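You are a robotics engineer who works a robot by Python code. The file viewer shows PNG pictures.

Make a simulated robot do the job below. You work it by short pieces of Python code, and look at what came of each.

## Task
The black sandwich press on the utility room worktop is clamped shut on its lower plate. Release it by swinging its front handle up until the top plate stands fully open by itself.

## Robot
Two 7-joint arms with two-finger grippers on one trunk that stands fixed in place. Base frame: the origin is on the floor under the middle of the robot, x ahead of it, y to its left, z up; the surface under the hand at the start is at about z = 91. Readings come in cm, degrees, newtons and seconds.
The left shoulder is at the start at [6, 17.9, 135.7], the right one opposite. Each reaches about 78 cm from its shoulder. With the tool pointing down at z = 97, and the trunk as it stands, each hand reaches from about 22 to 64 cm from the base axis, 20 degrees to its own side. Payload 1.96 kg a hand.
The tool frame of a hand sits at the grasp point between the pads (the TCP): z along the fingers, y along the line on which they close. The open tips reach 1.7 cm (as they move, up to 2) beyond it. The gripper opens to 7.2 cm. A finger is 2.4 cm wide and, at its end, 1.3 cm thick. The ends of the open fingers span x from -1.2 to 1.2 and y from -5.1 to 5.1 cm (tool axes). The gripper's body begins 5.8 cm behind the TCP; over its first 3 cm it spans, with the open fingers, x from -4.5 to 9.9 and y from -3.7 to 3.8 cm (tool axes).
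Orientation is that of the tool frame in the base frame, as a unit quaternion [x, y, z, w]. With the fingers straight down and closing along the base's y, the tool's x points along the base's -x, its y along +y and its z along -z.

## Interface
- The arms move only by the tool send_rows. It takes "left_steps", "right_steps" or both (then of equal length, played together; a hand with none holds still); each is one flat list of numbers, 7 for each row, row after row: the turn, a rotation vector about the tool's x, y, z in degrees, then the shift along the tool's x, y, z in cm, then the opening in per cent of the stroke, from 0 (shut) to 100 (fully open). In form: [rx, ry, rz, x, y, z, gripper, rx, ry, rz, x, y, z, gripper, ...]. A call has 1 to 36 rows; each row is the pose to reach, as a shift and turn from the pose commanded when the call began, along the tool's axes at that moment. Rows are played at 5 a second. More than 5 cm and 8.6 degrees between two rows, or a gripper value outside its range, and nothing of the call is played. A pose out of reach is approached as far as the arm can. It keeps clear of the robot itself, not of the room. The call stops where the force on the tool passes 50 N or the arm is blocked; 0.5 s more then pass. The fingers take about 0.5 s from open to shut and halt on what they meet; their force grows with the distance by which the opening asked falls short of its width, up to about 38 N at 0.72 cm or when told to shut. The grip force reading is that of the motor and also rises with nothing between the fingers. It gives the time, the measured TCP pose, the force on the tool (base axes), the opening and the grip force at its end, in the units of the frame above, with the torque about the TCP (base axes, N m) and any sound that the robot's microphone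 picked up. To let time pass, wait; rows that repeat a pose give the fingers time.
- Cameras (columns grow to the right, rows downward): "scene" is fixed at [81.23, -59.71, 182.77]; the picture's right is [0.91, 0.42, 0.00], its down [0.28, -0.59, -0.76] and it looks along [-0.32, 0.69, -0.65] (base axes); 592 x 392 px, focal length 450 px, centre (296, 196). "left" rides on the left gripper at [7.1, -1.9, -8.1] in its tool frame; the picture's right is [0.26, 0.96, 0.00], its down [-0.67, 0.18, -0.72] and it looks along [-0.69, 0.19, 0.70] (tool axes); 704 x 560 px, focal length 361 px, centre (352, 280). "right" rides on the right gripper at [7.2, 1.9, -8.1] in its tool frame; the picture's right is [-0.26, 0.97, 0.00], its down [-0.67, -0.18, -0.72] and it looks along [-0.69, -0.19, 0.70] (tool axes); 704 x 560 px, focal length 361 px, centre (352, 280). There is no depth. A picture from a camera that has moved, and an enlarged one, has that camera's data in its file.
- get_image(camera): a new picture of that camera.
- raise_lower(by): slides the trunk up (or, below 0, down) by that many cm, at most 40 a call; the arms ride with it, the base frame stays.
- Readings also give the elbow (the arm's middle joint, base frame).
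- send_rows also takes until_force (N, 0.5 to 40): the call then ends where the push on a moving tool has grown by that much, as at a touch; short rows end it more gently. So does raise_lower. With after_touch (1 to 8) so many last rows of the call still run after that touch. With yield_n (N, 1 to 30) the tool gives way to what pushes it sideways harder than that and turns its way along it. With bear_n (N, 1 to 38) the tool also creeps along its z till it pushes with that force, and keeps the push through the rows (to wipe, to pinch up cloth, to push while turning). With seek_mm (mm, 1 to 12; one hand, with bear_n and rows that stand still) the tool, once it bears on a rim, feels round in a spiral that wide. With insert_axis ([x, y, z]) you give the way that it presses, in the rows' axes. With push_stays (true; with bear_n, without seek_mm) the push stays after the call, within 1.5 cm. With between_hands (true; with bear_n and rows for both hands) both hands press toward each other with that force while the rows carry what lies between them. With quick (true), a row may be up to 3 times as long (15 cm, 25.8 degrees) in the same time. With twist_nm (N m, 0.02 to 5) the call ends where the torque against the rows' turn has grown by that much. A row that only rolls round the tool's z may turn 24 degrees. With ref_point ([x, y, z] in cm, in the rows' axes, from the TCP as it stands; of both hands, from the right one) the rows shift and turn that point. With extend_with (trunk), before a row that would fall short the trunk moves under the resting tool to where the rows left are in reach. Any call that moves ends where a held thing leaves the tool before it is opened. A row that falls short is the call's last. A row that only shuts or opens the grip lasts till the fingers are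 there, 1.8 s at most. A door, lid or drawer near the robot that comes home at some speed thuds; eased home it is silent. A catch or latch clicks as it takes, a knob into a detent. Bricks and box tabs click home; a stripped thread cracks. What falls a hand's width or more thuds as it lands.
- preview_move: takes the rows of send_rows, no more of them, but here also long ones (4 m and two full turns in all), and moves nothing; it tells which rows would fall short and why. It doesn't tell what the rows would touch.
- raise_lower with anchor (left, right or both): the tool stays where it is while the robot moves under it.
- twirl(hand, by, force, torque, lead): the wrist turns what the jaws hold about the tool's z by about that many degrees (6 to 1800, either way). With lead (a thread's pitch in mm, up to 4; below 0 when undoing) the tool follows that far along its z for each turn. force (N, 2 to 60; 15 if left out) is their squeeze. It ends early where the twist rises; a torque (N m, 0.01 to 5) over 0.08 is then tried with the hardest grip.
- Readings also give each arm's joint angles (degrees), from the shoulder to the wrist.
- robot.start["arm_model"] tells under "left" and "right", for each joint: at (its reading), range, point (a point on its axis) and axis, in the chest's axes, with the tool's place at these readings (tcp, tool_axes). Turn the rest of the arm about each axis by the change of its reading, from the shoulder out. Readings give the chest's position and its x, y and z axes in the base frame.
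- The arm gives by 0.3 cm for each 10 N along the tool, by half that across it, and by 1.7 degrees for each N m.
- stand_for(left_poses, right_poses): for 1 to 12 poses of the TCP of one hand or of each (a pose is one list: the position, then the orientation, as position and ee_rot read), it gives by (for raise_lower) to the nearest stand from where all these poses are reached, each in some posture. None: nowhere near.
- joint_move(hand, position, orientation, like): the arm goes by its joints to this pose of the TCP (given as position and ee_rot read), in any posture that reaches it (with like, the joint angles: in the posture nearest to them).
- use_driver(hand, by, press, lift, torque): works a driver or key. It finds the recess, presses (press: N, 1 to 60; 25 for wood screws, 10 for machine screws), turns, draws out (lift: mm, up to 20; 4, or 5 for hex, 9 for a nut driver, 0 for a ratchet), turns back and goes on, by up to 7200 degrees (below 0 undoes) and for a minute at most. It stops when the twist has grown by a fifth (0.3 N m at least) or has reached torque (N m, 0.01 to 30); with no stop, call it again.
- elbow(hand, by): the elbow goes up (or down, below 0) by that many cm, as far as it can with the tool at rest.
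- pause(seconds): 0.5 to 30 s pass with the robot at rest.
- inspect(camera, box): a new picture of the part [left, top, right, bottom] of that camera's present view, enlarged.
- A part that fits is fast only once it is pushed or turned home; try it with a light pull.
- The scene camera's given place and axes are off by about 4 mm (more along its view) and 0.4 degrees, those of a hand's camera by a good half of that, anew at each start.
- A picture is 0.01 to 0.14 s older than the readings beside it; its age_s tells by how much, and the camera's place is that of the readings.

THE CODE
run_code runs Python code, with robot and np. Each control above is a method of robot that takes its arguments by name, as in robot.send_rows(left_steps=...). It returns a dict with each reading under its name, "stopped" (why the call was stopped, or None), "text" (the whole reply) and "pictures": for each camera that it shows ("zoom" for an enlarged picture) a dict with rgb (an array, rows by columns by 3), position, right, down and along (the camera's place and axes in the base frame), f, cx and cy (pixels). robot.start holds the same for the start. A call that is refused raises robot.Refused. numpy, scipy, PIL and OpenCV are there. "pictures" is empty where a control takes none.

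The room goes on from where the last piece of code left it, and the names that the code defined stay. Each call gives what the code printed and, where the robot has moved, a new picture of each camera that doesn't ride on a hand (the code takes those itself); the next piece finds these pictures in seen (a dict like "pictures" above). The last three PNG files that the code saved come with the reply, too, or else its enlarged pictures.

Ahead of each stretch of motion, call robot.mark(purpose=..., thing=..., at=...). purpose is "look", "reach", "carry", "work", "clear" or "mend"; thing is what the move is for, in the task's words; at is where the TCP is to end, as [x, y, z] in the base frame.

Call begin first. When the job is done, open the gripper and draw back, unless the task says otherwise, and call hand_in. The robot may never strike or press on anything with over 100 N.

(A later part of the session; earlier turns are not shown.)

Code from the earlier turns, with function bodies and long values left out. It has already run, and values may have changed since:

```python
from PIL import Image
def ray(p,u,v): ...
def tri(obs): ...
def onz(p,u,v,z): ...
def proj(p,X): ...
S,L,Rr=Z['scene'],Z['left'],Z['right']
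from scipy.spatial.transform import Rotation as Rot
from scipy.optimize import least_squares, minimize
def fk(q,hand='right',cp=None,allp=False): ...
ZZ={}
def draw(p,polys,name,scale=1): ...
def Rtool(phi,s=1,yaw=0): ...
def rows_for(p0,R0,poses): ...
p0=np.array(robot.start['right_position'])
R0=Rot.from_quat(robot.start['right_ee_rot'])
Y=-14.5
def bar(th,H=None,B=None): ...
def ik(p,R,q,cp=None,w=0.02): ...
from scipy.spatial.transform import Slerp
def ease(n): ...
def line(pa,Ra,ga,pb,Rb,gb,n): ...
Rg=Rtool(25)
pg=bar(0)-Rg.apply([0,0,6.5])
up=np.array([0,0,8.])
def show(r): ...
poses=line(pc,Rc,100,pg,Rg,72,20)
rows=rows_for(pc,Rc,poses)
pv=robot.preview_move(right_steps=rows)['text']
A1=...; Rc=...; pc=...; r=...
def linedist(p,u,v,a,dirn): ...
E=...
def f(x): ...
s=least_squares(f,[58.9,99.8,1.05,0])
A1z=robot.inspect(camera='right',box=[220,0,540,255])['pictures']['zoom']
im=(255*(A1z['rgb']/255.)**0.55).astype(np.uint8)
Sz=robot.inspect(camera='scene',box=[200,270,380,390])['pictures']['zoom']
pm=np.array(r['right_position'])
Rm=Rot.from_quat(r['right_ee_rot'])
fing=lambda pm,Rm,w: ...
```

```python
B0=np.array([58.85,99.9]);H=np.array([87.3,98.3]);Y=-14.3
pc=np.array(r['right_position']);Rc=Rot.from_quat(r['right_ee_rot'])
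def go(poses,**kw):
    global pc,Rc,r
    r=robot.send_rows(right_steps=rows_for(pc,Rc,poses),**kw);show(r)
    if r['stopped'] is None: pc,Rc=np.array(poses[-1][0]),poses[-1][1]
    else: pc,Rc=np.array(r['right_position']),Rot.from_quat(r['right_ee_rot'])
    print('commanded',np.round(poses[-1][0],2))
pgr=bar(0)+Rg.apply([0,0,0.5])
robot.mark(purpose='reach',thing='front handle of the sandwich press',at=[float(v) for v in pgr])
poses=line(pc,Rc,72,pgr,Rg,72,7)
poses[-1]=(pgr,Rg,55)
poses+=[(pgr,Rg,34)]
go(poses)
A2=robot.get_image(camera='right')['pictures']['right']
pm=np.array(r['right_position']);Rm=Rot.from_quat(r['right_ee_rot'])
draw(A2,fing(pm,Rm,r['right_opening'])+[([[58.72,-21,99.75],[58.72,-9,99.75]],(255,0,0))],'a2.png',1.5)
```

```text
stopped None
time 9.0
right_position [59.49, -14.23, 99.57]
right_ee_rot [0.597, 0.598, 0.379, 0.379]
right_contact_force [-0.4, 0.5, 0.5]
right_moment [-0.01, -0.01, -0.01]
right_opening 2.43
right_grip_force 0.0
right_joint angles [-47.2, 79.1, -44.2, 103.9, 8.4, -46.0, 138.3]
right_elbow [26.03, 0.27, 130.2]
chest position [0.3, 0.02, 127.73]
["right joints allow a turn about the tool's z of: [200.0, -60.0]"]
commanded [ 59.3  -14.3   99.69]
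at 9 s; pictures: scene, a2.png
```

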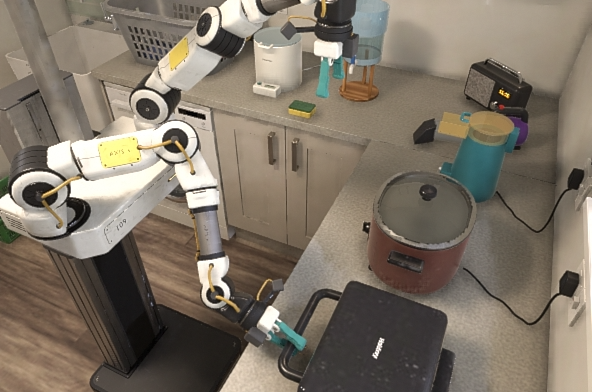

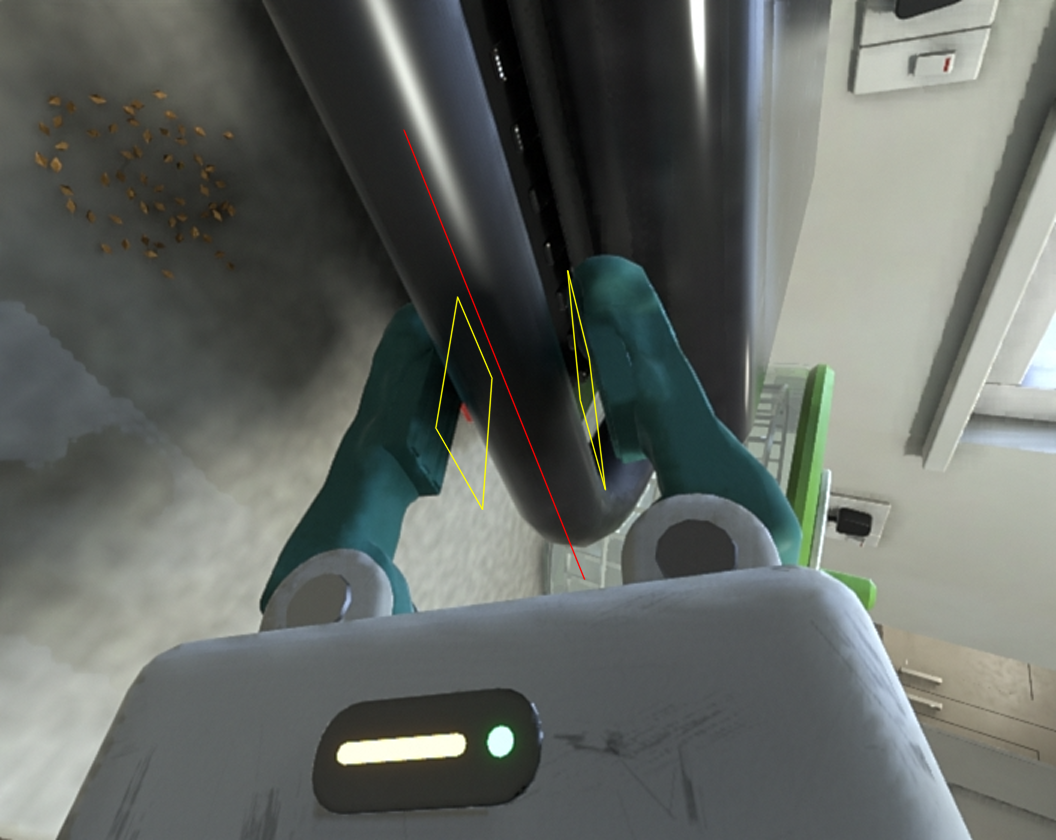

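```python
pc=np.array(r['right_position'])
robot.mark(purpose='work',thing='front handle of the sandwich press',at=[83.3,-14.3,126.6])
poses=[(bar(th)+Rg.apply([0,0.45*min(th/3,1),0.7]),Rg,34) for th in [0.7,1.5,2.4,3.3,4.2,5.1,6,7,8]]
go(poses,until_force=18)
A3=robot.get_image(camera='right')['pictures']['right']
pm=np.array(r['right_position']);Rm=Rot.from_quat(r['right_ee_rot'])
draw(A3,fing(pm,Rm,r['right_opening']),'a3.png',1.5)
```

```text
stopped None
time 11.3
right_position [59.92, -14.32, 103.79]
right_ee_rot [0.596, 0.598, 0.378, 0.381]
right_contact_force [-4.3, 0.4, -4.3]
right_moment [0.01, 0.02, -0.03]
right_opening 2.43
right_grip_force 2.3
right_joint angles [-48.6, 72.2, -47.4, 107.8, 2.5, -44.0, 140.0]
right_elbow [25.15, 0.43, 133.73]
chest position [0.25, 0.02, 127.69]
["right joints allow a turn about the tool's z of: [200.0, -80.0]"]
commanded [ 60.17 -14.3  103.96]
at 11 s; pictures: scene, a3.png
```

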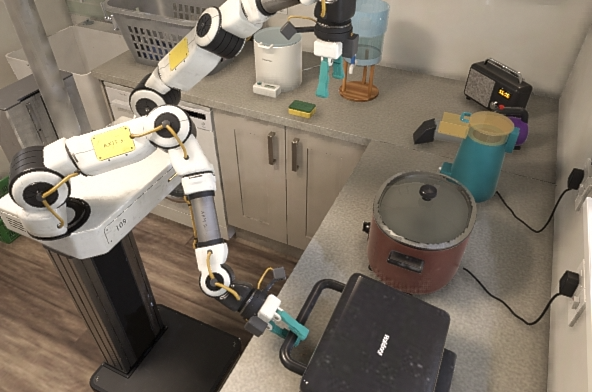

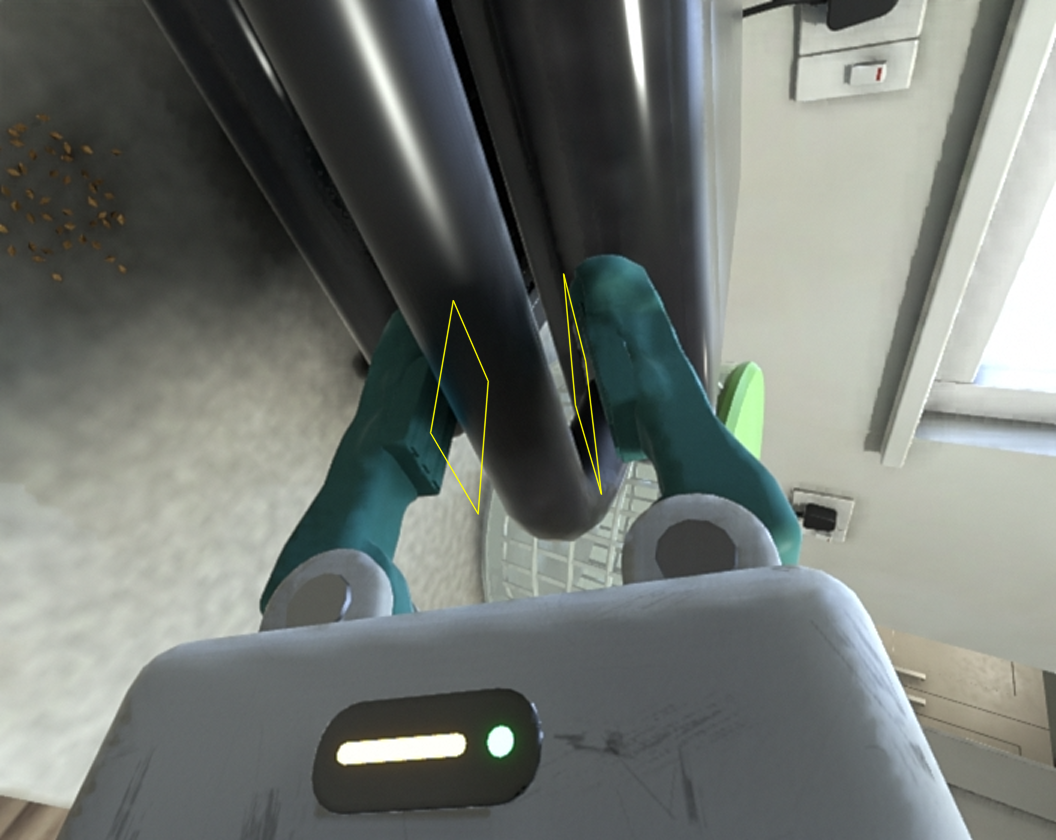

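```python
log=[(A3,pm,Rm)]
S8=robot.inspect(camera='scene',box=[255,260,475,392])['pictures']['zoom']
L8=robot.get_image(camera='left')['pictures']['left']
poses=[(bar(th)+Rg.apply([0,0.45,0.7]),Rg,34) for th in 8+28*ease(14)]
go(poses)
A4=robot.get_image(camera='right')['pictures']['right']
pm=np.array(r['right_position']);Rm=Rot.from_quat(r['right_ee_rot']);log.append((A4,pm,Rm))
draw(A4,[],'a4.png',1.5)
S36=robot.inspect(camera='scene',box=[290,190,500,392])['pictures']['zoom']
L36=robot.inspect(camera='left',box=[0,20,280,243])['pictures']['zoom']
draw(S36,[],'s36.png',2);draw(L36,[],'l36.png',1.5)
```

```text
stopped None
time 14.5
right_position [65.88, -14.47, 116.43]
right_ee_rot [0.596, 0.596, 0.38, 0.382]
right_contact_force [-1.4, -0.3, -3.1]
right_moment [0.02, 0.0, -0.01]
right_opening 2.43
right_grip_force 1.0
right_joint angles [-43.3, 53.5, -50.1, 100.2, -19.5, -28.2, 145.0]
right_elbow [24.72, -4.17, 142.18]
chest position [0.31, -0.01, 127.72]
["right joints allow a turn about the tool's z of: [220.0, -160.0]"]
commanded [ 66.05 -14.3  116.43]
at 15 s; pictures: scene, a4.png, s36.png, l36.png
```

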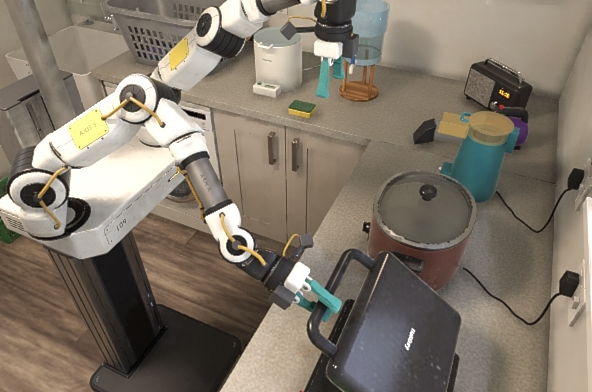

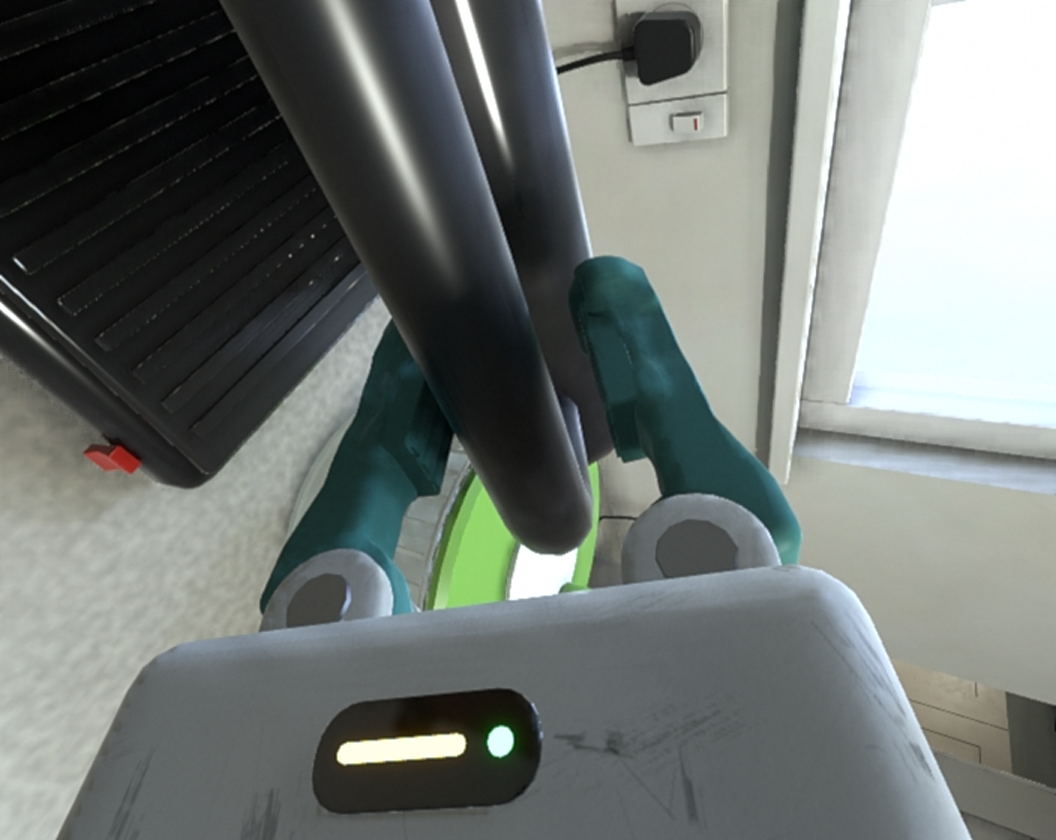

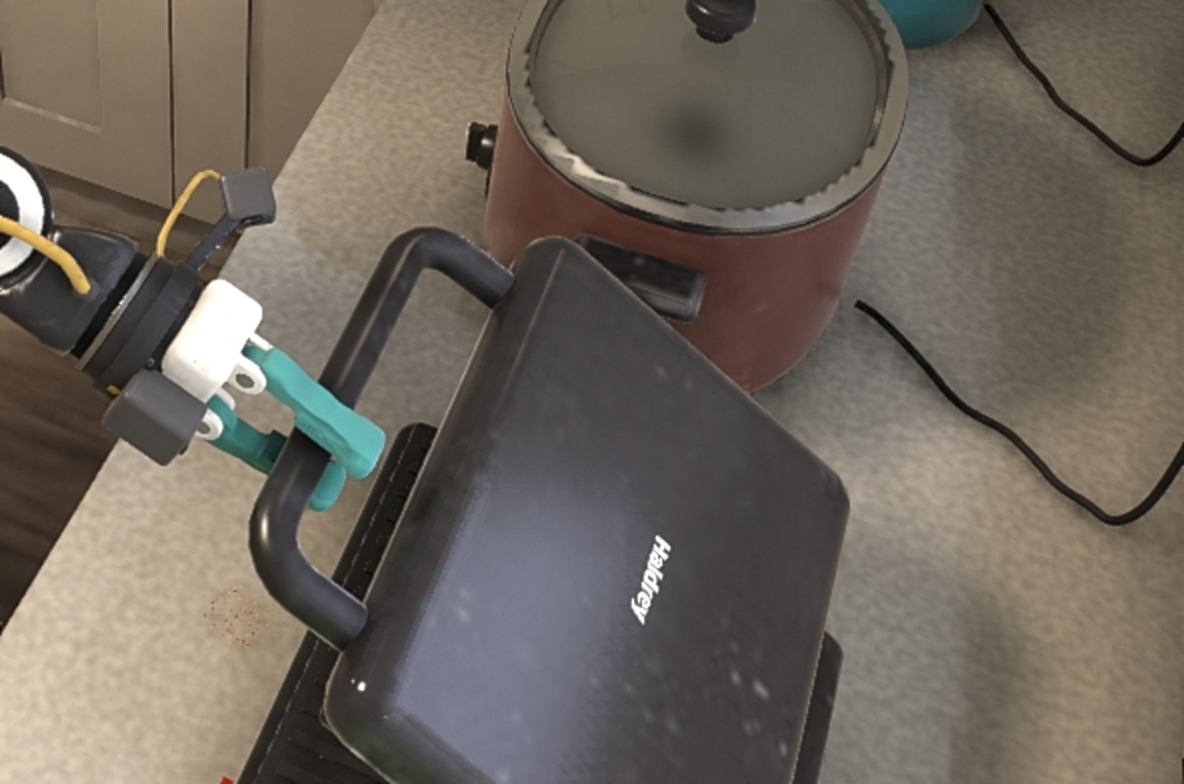

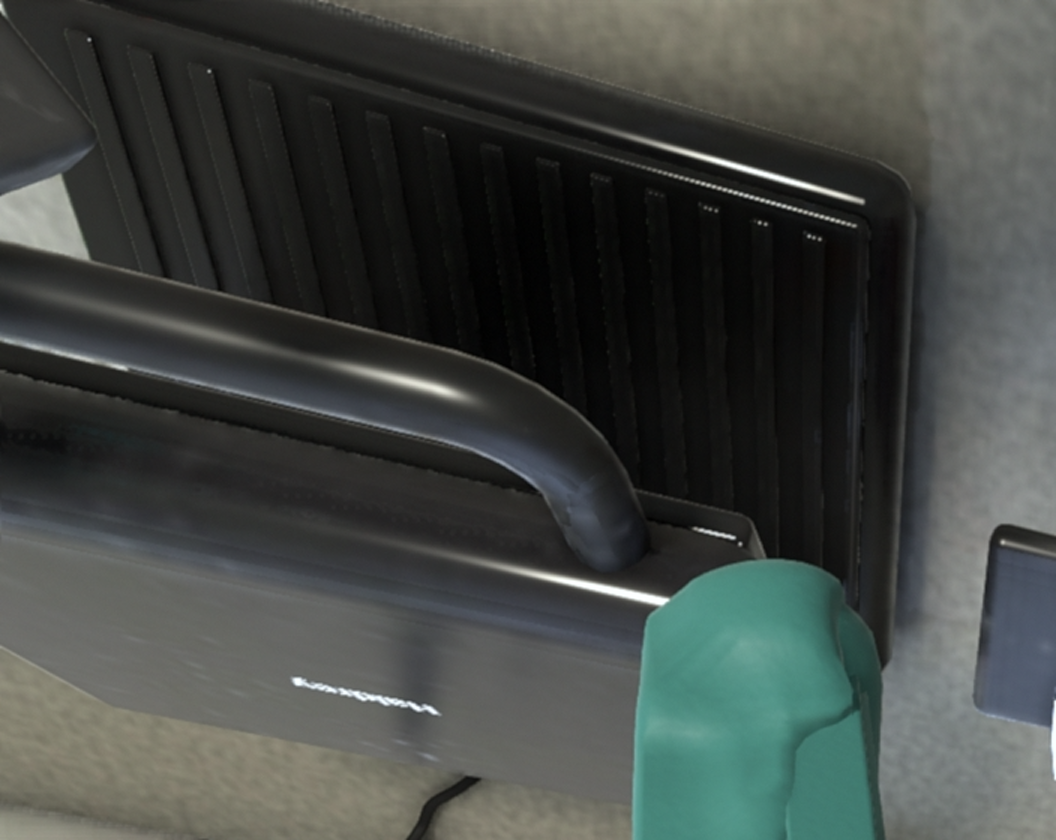

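```python
def ony(p,u,v,y):
    o,d=ray(p,u,v);return o+d*(y-o[1])/d[1]
F=[((341,251),(662/2,543/2),103.6),((324,297),(640/2,617/2),103.6),((432,323),(762/2,690/2),103.6),((412,320),(736/2,680/2),103.6),((231,135),(505/2,288/2),100.2),((125,355),(355/2,630/2),100.2)]
a=[];b=[]
for u0,u1,z in F:
    X=onz(S,*u0,z);X1=ony(S36,*u1,X[1]);a.append(X[[0,2]]);b.append(X1[[0,2]]);print(X,X1.round(2))
a=np.array(a);b=np.array(b)
def rot2(d,th):
    c,s=np.cos(np.radians(th)),np.sin(np.radians(th));return np.c_[c*d[:,0]+s*d[:,1],-s*d[:,0]+c*d[:,1]]
s=least_squares(lambda x:(rot2(a-x[:2],x[2])+x[:2]-b).ravel(),[87,98,35]);print(s.x,s.fun.round(2))
def barfit(p,pts,g,rad=1.03):
    dn=np.array([0,1.,0])
    s=least_squares(lambda x:[linedist(p,u/1.5,v/1.5,np.array([x[0],Y,x[1]]),dn)-rad for u,v in pts],g)
    return s.x,s.fun.round(2)
b2=barfit(A2,[(263,0),(461,0),(410,300),(557,300)],[58.8,99.8]);print(b2)
b3=barfit(A3,[(241,0),(437,0),(396,300),(529,300)],[59.3,103.6]);print(b3)
b4=barfit(A4,[(219,0),(429,0),(381,300),(524,300)],[65,116.3]);print(b4)
print(Rm.inv().apply(np.array([b4[0][0],Y,b4[0][1]])-pm))
for bb in (b2,b3,b4): print(np.linalg.norm(bb[0]-s.x[:2]))
```

```text
[ 75.83  -8.36 103.6 ] [ 80.91  -8.36 110.32]
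[ 75.81 -12.41 103.6 ] [ 80.94 -12.41 110.03]
[ 83.22 -11.1  103.6 ] [ 87.04 -11.1  106.05]
[ 81.9  -11.47 103.6 ] [ 85.8  -11.47 106.61]
[ 64.15   0.4  100.2 ] [ 69.95   0.4  113.99]
[ 64.1  -20.69 100.2 ] [ 69.97 -20.69 113.8 ]
[88.78510049 98.48298213 35.02761221] [ 0.2  -0.21  0.15  0.09  0.12 -0.19  0.28  0.01 -0.35  0.04 -0.41  0.26]
(array([58.72417235, 99.97730488]), array([-0.01, -0.08,  0.01,  0.07]))
(array([ 59.54375145, 103.61239535]), array([ 0.,  0., -0., -0.]))
(array([ 64.97583357, 116.58237904]), array([ 0.,  0., -0., -0.]))
[ 0.16825941 -0.24100339 -0.88500985]
30.098046463099728
29.68783207871426
29.907680612371202
at 15 s; pictures: none, as the robot has not moved
```

```python
rr=robot.get_image(camera='scene');print(rr.keys());print(rr['text'])
rr=robot.get_image(camera='scene');print(rr['text'])
```

```text
dict_keys(['stopped', 'text', 'taken', 'pictures'])
taken
taken
at 15 s; pictures: none, as the robot has not moved
```

```python
r=robot.pause(seconds=1.5);show(r)
F35=np.array(r['right_contact_force'])
pm=np.array(r['right_position']);Rm=Rot.from_quat(r['right_ee_rot'])
A4z=robot.inspect(camera='right',box=[220,130,500,353])['pictures']['zoom']
def balls(pm,Rm,yc=1.9,zc=1.3,rad=0.65):
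    t=np.linspace(0,2*np.pi,30)
    return [([pm+Rm.apply([x,s*yc+rad*np.cos(a),zc+rad*np.sin(a)]) for a in t],col) for s in (1,-1) for x,col in ((0.9,(255,255,0)),(0,(255,0,0)))]
draw(A4z,balls(pm,Rm),'a4z.png',1.5)
Sz=robot.inspect(camera='scene',box=[290,270,380,330])['pictures']['zoom']
draw(Sz,balls(pm,Rm),'sz.png',1.5)
```

```text
stopped None
time 16.0
right_position [65.87, -14.47, 116.42]
right_ee_rot [0.596, 0.596, 0.379, 0.382]
right_contact_force [-2.3, -0.7, -2.5]
right_moment [0.02, 0.03, 0.03]
right_opening 2.43
right_grip_force 1.2
right_joint angles [-43.4, 53.6, -50.1, 100.2, -19.5, -28.2, 145.0]
right_elbow [24.72, -4.17, 142.18]
chest position [0.31, -0.02, 127.72]
[]
at 16 s; pictures: scene, a4z.png, sz.png
```

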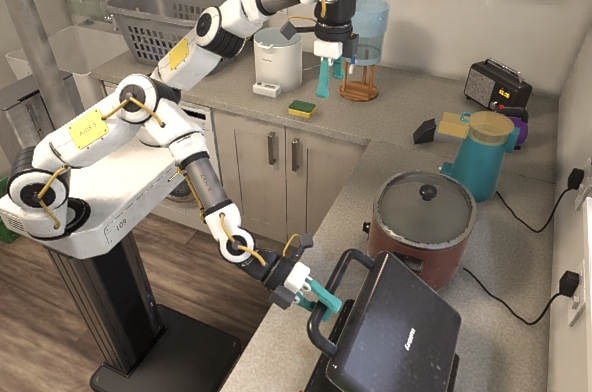

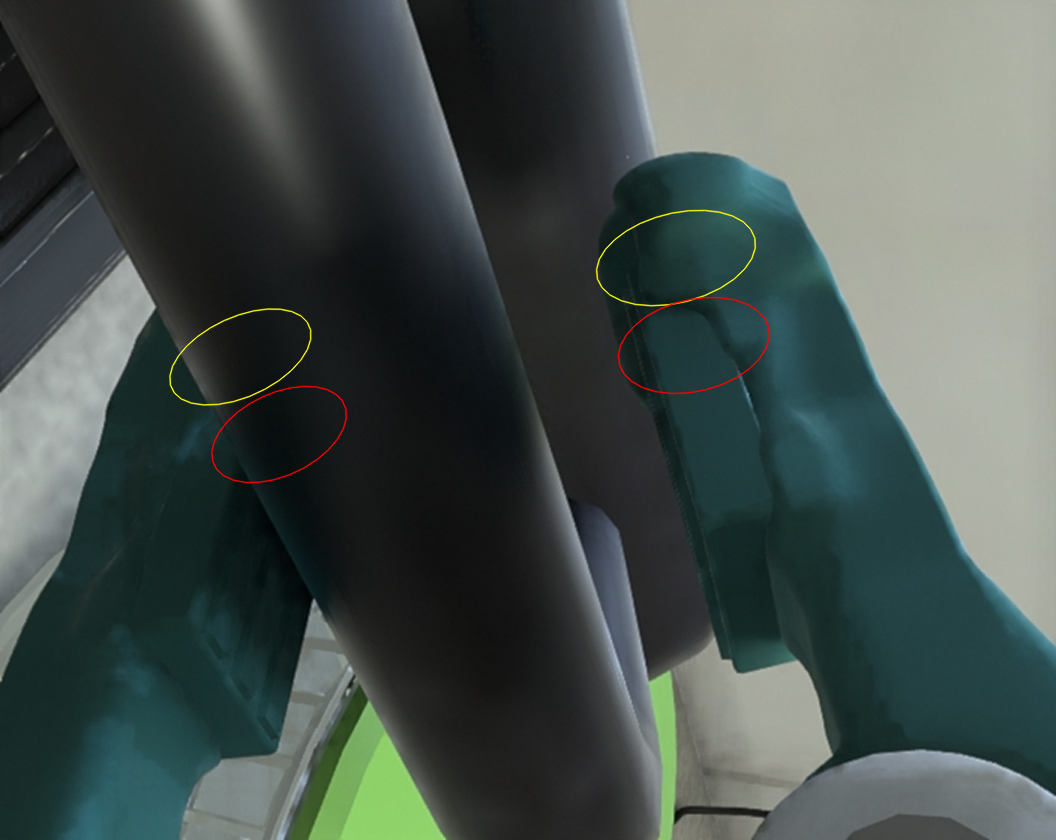

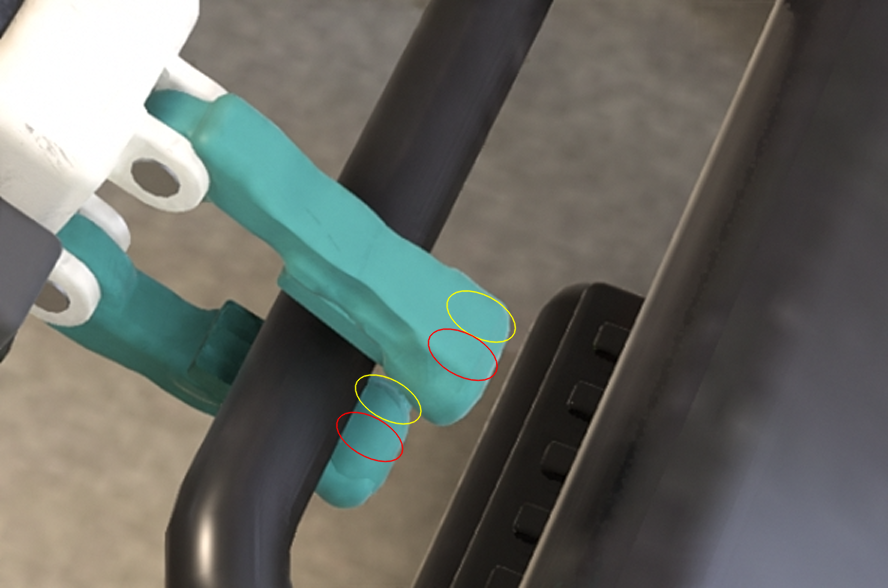

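```python
H=np.array([88.3,98.6]);RB=29.45;BALL=np.array([0,-1.9,1.3])
def polar(X):
    d=np.array([X[0],X[2]])-H;return np.degrees(np.arctan2(d[1],-d[0])),np.linalg.norm(d)-RB
def tip_pose(ang,rho,phi,y=-14.5,g=34):
    R=Rtool(phi);c=np.array([H[0]-(RB+rho)*np.cos(np.radians(ang)),y,H[1]+(RB+rho)*np.sin(np.radians(ang))])
    return (c-R.apply(BALL),R,g)
pc=pm+np.array([0.05,0,0.03])
a0,r0=polar(pc+Rc.apply(BALL));print(a0,r0)
poses=[tip_pose(a0+(62-a0)*t,r0+(-0.9-r0)*t,25+(14-25)*t) for t in ease(14)]
print(np.round(poses[-1][0],2))
go(poses+[poses[-1]]*3)
A5=robot.get_image(camera='right')['pictures']['right']
pm=np.array(r['right_position']);Rm=Rot.from_quat(r['right_ee_rot']);log.append((A5,pm,Rm))
draw(A5,balls(pm,Rm),'a5.png',1.5)
S62=robot.inspect(camera='scene',box=[300,190,520,392])['pictures']['zoom']
L62=robot.inspect(camera='left',box=[0,70,330,333])['pictures']['zoom']
draw(S62,[],'s62.png',2);draw(L62,[],'l62.png',1.5)
```

```text
35.29716010464885 -2.48885686367683
[ 74.09 -14.5  125.97]
stopped None
time 19.5
right_position [74.39, -14.63, 125.54]
right_ee_rot [0.559, 0.558, 0.432, 0.434]
right_contact_force [4.5, -1.4, -12.6]
right_moment [0.01, 0.04, 0.04]
right_opening 2.56
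right_grip_force 6.3
right_joint angles [-34.1, 55.3, -48.8, 78.1, -21.6, -21.2, 147.7]
right_elbow [26.75, -6.87, 141.26]
chest position [0.73, -0.07, 127.65]
["right joints allow a turn about the tool's z of: [230.0, -240.0]"]
commanded [ 74.09 -14.5  125.97]
at 20 s; pictures: scene, a5.png, s62.png, l62.png
```

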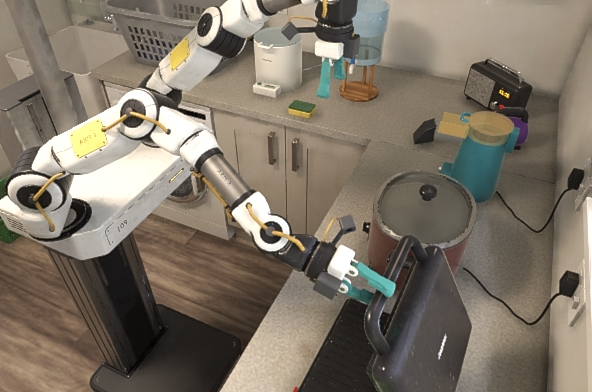

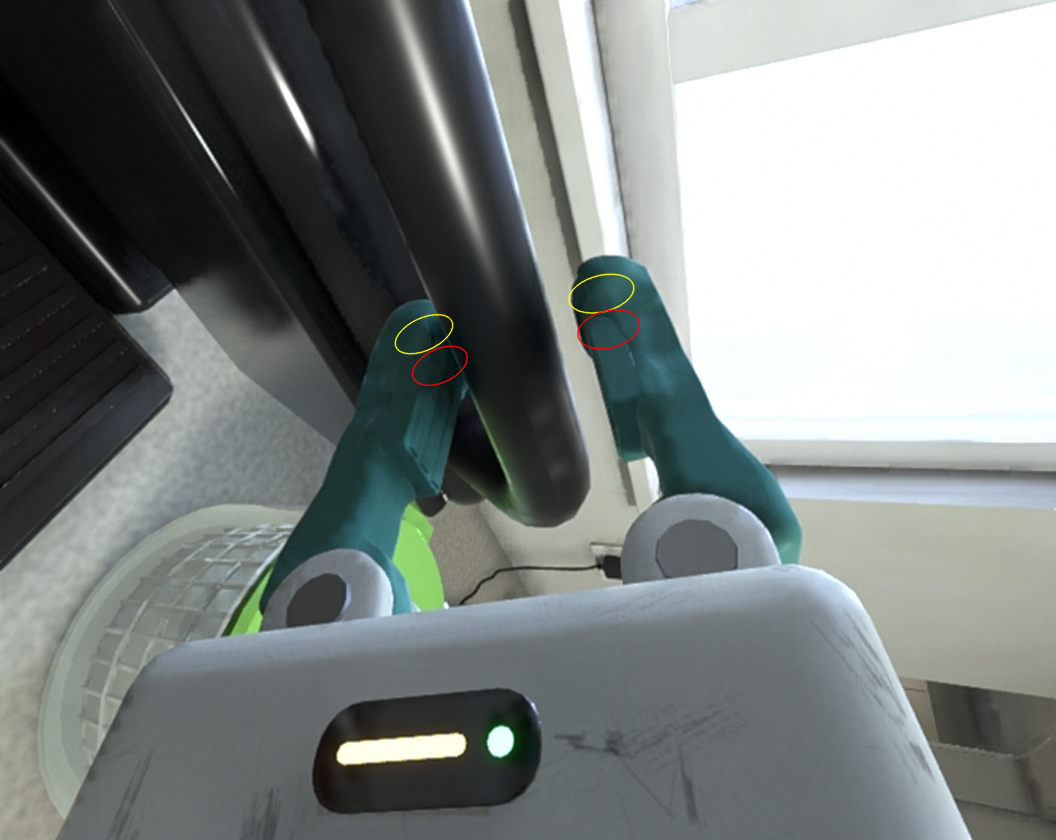

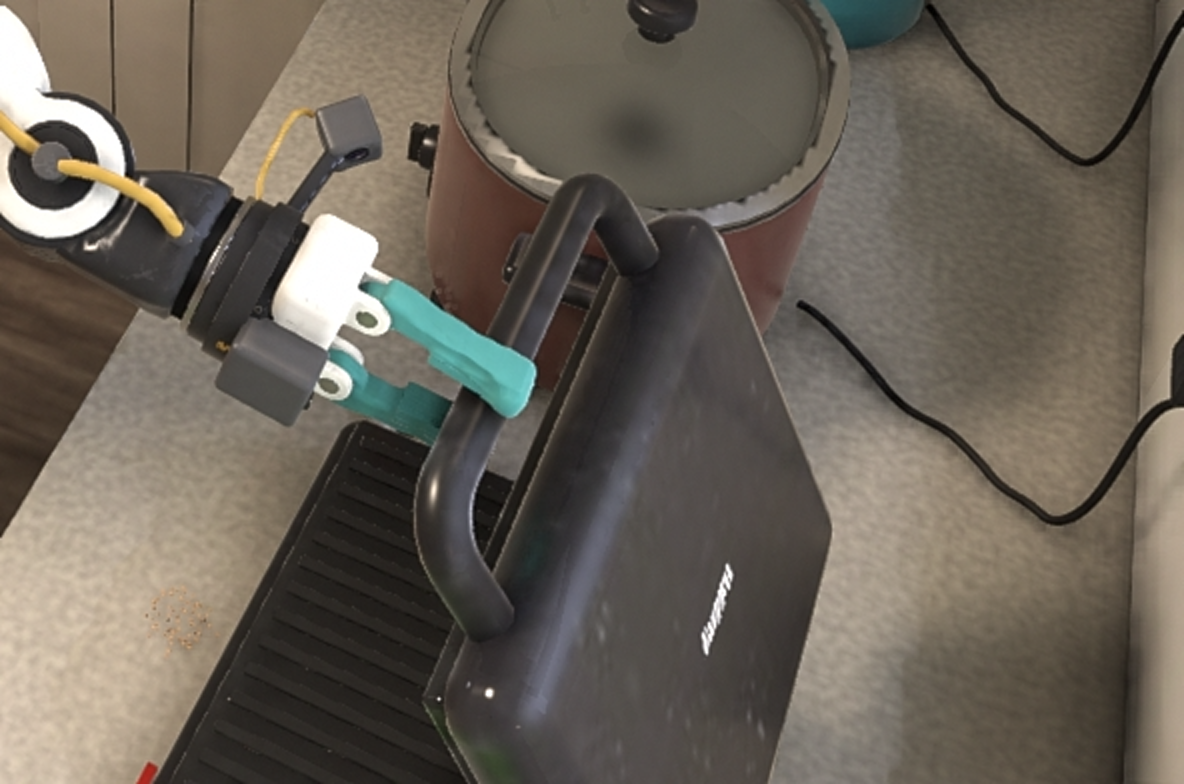

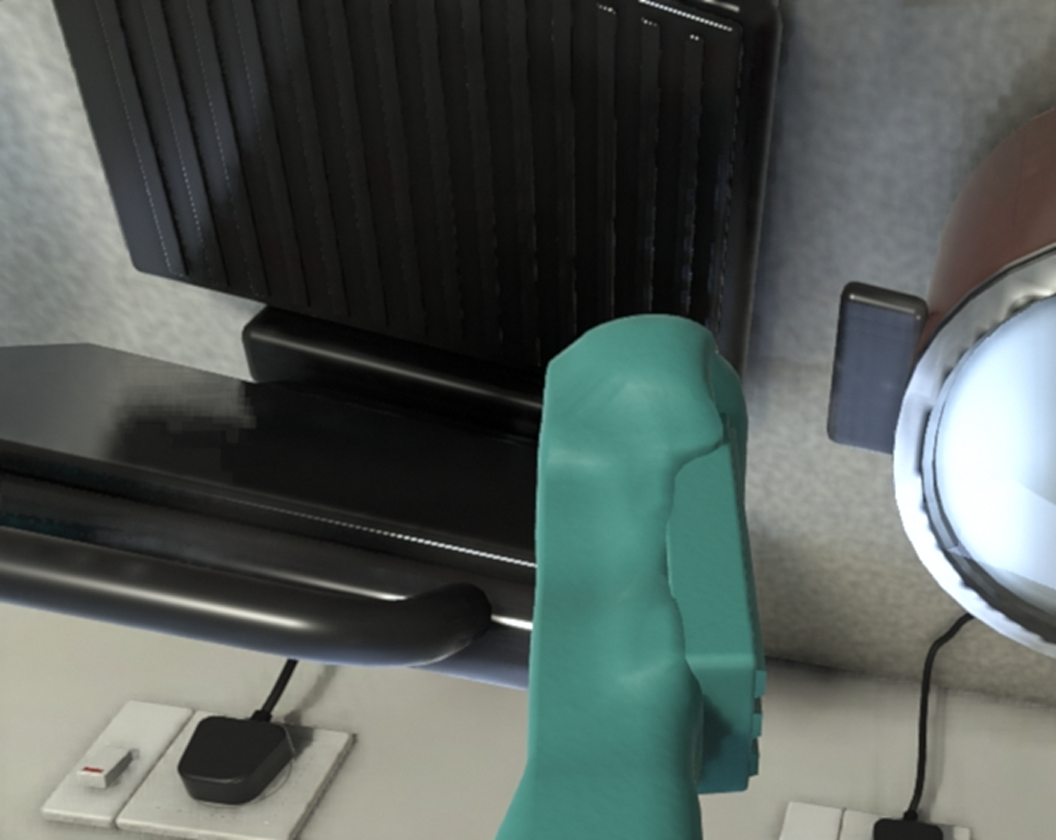

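```python
b5=barfit(A5,[(466,0),(545,300),(431,300),(352,120),(504,140)],[75,125]);print(b5)
B5=np.array([b5[0][0],Y,b5[0][1]])
print('bar in tool',Rm.inv().apply(B5-pm),polar(B5))
Ln=robot.inspect(camera='left',box=[0,20,280,243])['pictures']['zoom']
print(L36['position'],Ln['position'],L36['along'],Ln['along'])
# lower plate corners from the 35 degree picture
zt=96.6
c1=onz(L36,869/1.5,228/1.5,zt);print('front +y plate corner',c1)
print('rear -y corner now',tri([(L62,135/1.5,268/1.5),(A5,172/1.5,390/1.5)]))
print('hinge block -y',tri([(L62,247/1.5,333/1.5),(A5,140/1.5,305/1.5)]))
print('front -y corner',onz(A4,205/1.5,474/1.5,zt), onz(A4,355/1.5,275/1.5,zt))
base=[([[x,y,z] for x,y in [(64.3,-25),(64.3,4.3),(86.6,4.3),(86.6,-25),(64.3,-25)]],c) for z,c in ((96,(0,255,0)),(91.6,(255,0,0)))]
gam=lambda p:{**p,'rgb':(255*(p['rgb']/255.)**0.55).astype(np.uint8)}
draw(gam(L36),base,'t1.png');draw(gam(Ln),base,'t2.png');draw(gam(A4),[([[x,y,z] for x,y in [(64.3,-15),(64.3,-25),(86.6,-25),(86.6,-15)]],c) for z,c in ((96,(0,255,0)),(91.6,(255,0,0)))],'t3.png');draw(gam(A5),[([[x,y,z] for x,y in [(70,-25),(86.6,-25),(86.6,-15)]],c) for z,c in ((96,(0,255,0)),(91.6,(255,0,0)))],'t4.png')
import os
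ims=[np.array(Image.open(f't{i}.png')) for i in (1,2,3,4)]
for i in (1,2,3,4): os.remove(f't{i}.png')
Image.fromarray(np.vstack([np.hstack(ims[:2]),np.hstack(ims[2:])])).save('cmp.png')
Sn=robot.inspect(camera='scene',box=[290,190,500,392])['pictures']['zoom']
Image.fromarray(np.hstack([S36['rgb'][180:,60:300],Sn['rgb'][180:,60:300]])).resize((1440,636),Image.LANCZOS).save('cmp2.png')
```

```text
(array([ 75.17504613, 125.20942695]), array([ 0.04, -0.06,  0.03, -0.03,  0.02]))
bar in tool [ 0.33269033 -0.12434153  0.8416248 ] (np.float64(63.74543345193212), np.float64(0.22028845184472345))
[ 46.03  15.16 150.93] [ 46.32  15.04 150.78] [ 0.6881  0.187  -0.701 ] [ 0.6878  0.189  -0.7009]
front +y plate corner [65.96  3.32 96.6 ]
rear -y corner now (array([ 82.49, -22.3 , 100.14]), [0.15, 0.15])
hinge block -y (array([ 84.11, -17.69, 100.98]), [0.08, 0.08])
front -y corner [ 65.59 -22.91  96.6 ] [ 79.4  -21.06  96.6 ]
at 20 s; pictures: cmp.png, cmp2.png
```

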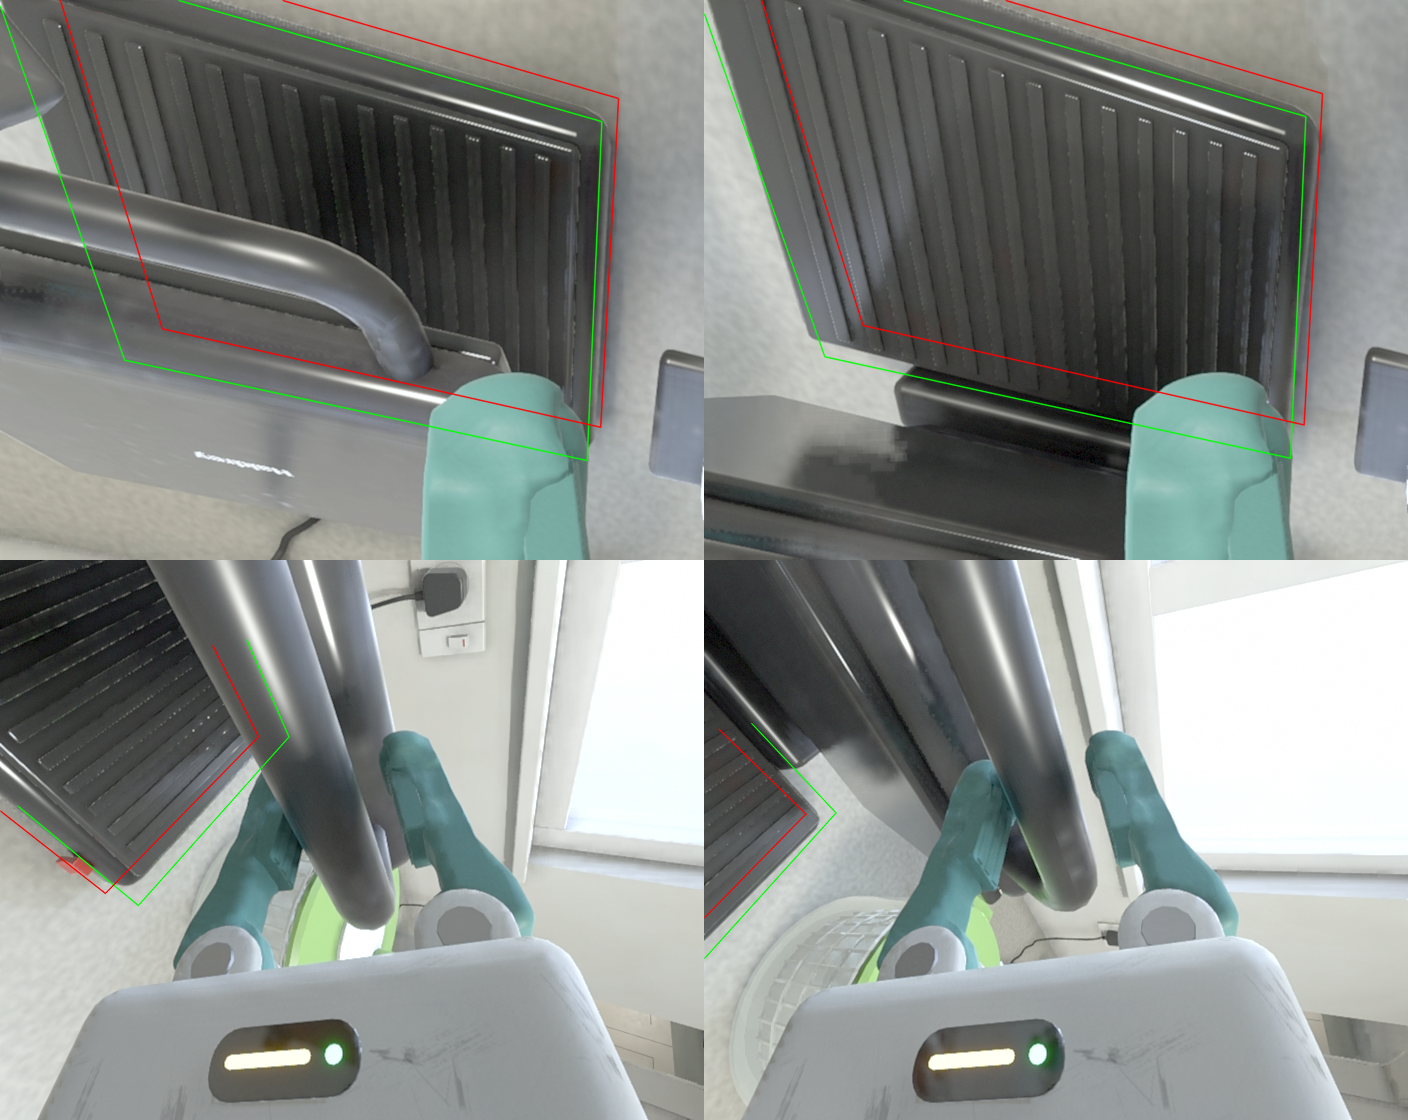

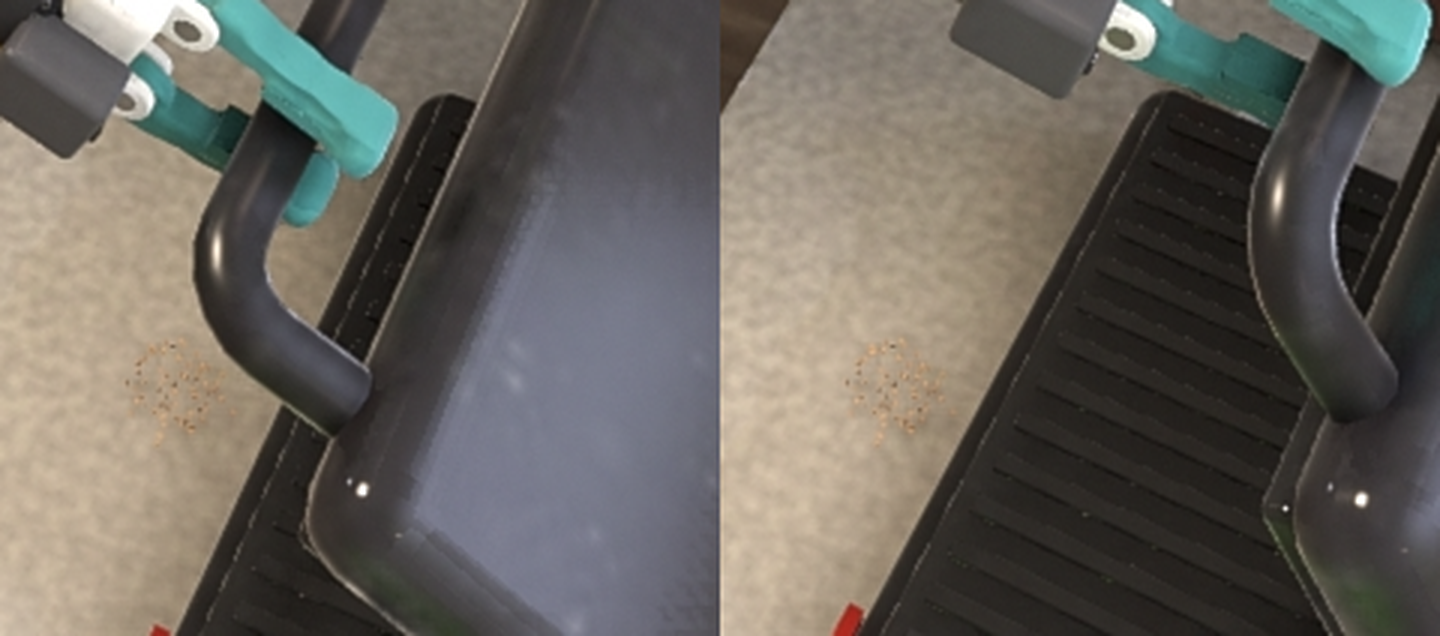

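```python
def ball_of(g):
    w=7.2*g/100
    a=np.arcsin((w/2-2.45)/6.8)-np.arcsin((2.43/2-2.45)/6.8)+np.arctan2(-0.55,6.13)
    return np.array([0,-(2.45+6.155*np.sin(a)),-4.83+6.155*np.cos(a)])
print(ball_of(34),ball_of(100))
cA=pc+Rc.apply(ball_of(34));cB=pm+Rm.apply(ball_of(35.5))+0.2*np.array([np.cos(np.radians(64)),0,-np.sin(np.radians(64))])
print(cA,cB)
n=10;ts=np.arange(1,n+1)/n
poses=[]
for i,t in enumerate(ts):
    tt=np.clip((i+1-1.3)/(n-1.3),0,1)     # the hand follows the fingers, which start late
    gcmd=34+66*min((i+1)/(n-1.3),1);g=34+66*tt
    R=Rtool(14+14*t,1,-1.5*t);k=min((i+1)/3,1)
    poses.append((cA*(1-k)+cB*k-R.apply(ball_of(g)),R,gcmd))
print(robot.preview_move(right_steps=rows_for(pc,Rc,poses))['text'])
robot.mark(purpose='work',thing='front handle of the sandwich press',at=[float(v) for v in poses[-1][0]])
go(poses)
A6=robot.get_image(camera='right')['pictures']['right']
pm=np.array(r['right_position']);Rm=Rot.from_quat(r['right_ee_rot']);log.append((A6,pm,Rm))
bo=ball_of(100)
draw(gam(A6),balls(pm,Rm,-bo[1],bo[2]),'a6.png',1.5)
S6=robot.inspect(camera='scene',box=[300,190,520,392])['pictures']['zoom']
L6=robot.inspect(camera='left',box=[0,70,330,333])['pictures']['zoom']
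draw(S6,[],'s6.png',2);draw(L6,[],'l6.png',1.5)
```

```text
[ 0.         -1.90821685  1.30110887] [ 0.         -4.05065829  1.11322455]
[ 74.89567498 -14.5        123.79991274] [ 75.25400184 -14.63525653 123.13906519]
every row is in reach
stopped None
time 21.8
right_position [76.36, -14.84, 127.36]
right_ee_rot [0.613, 0.597, 0.36, 0.372]
right_contact_force [-0.1, 0.5, -1.5]
right_moment [0.0, 0.0, 0.0]
right_opening 7.19
right_grip_force 0.4
right_joint angles [2.2, 49.1, 11.3, 59.9, -51.5, 12.9, 136.1]
right_elbow [28.42, -17.91, 142.67]
chest position [0.44, 0.03, 127.7]
["right joints allow a turn about the tool's z of: [120.0, -320.0]"]
commanded [ 76.17 -14.66 127.24]
at 22 s; pictures: scene, a6.png, s6.png, l6.png
```

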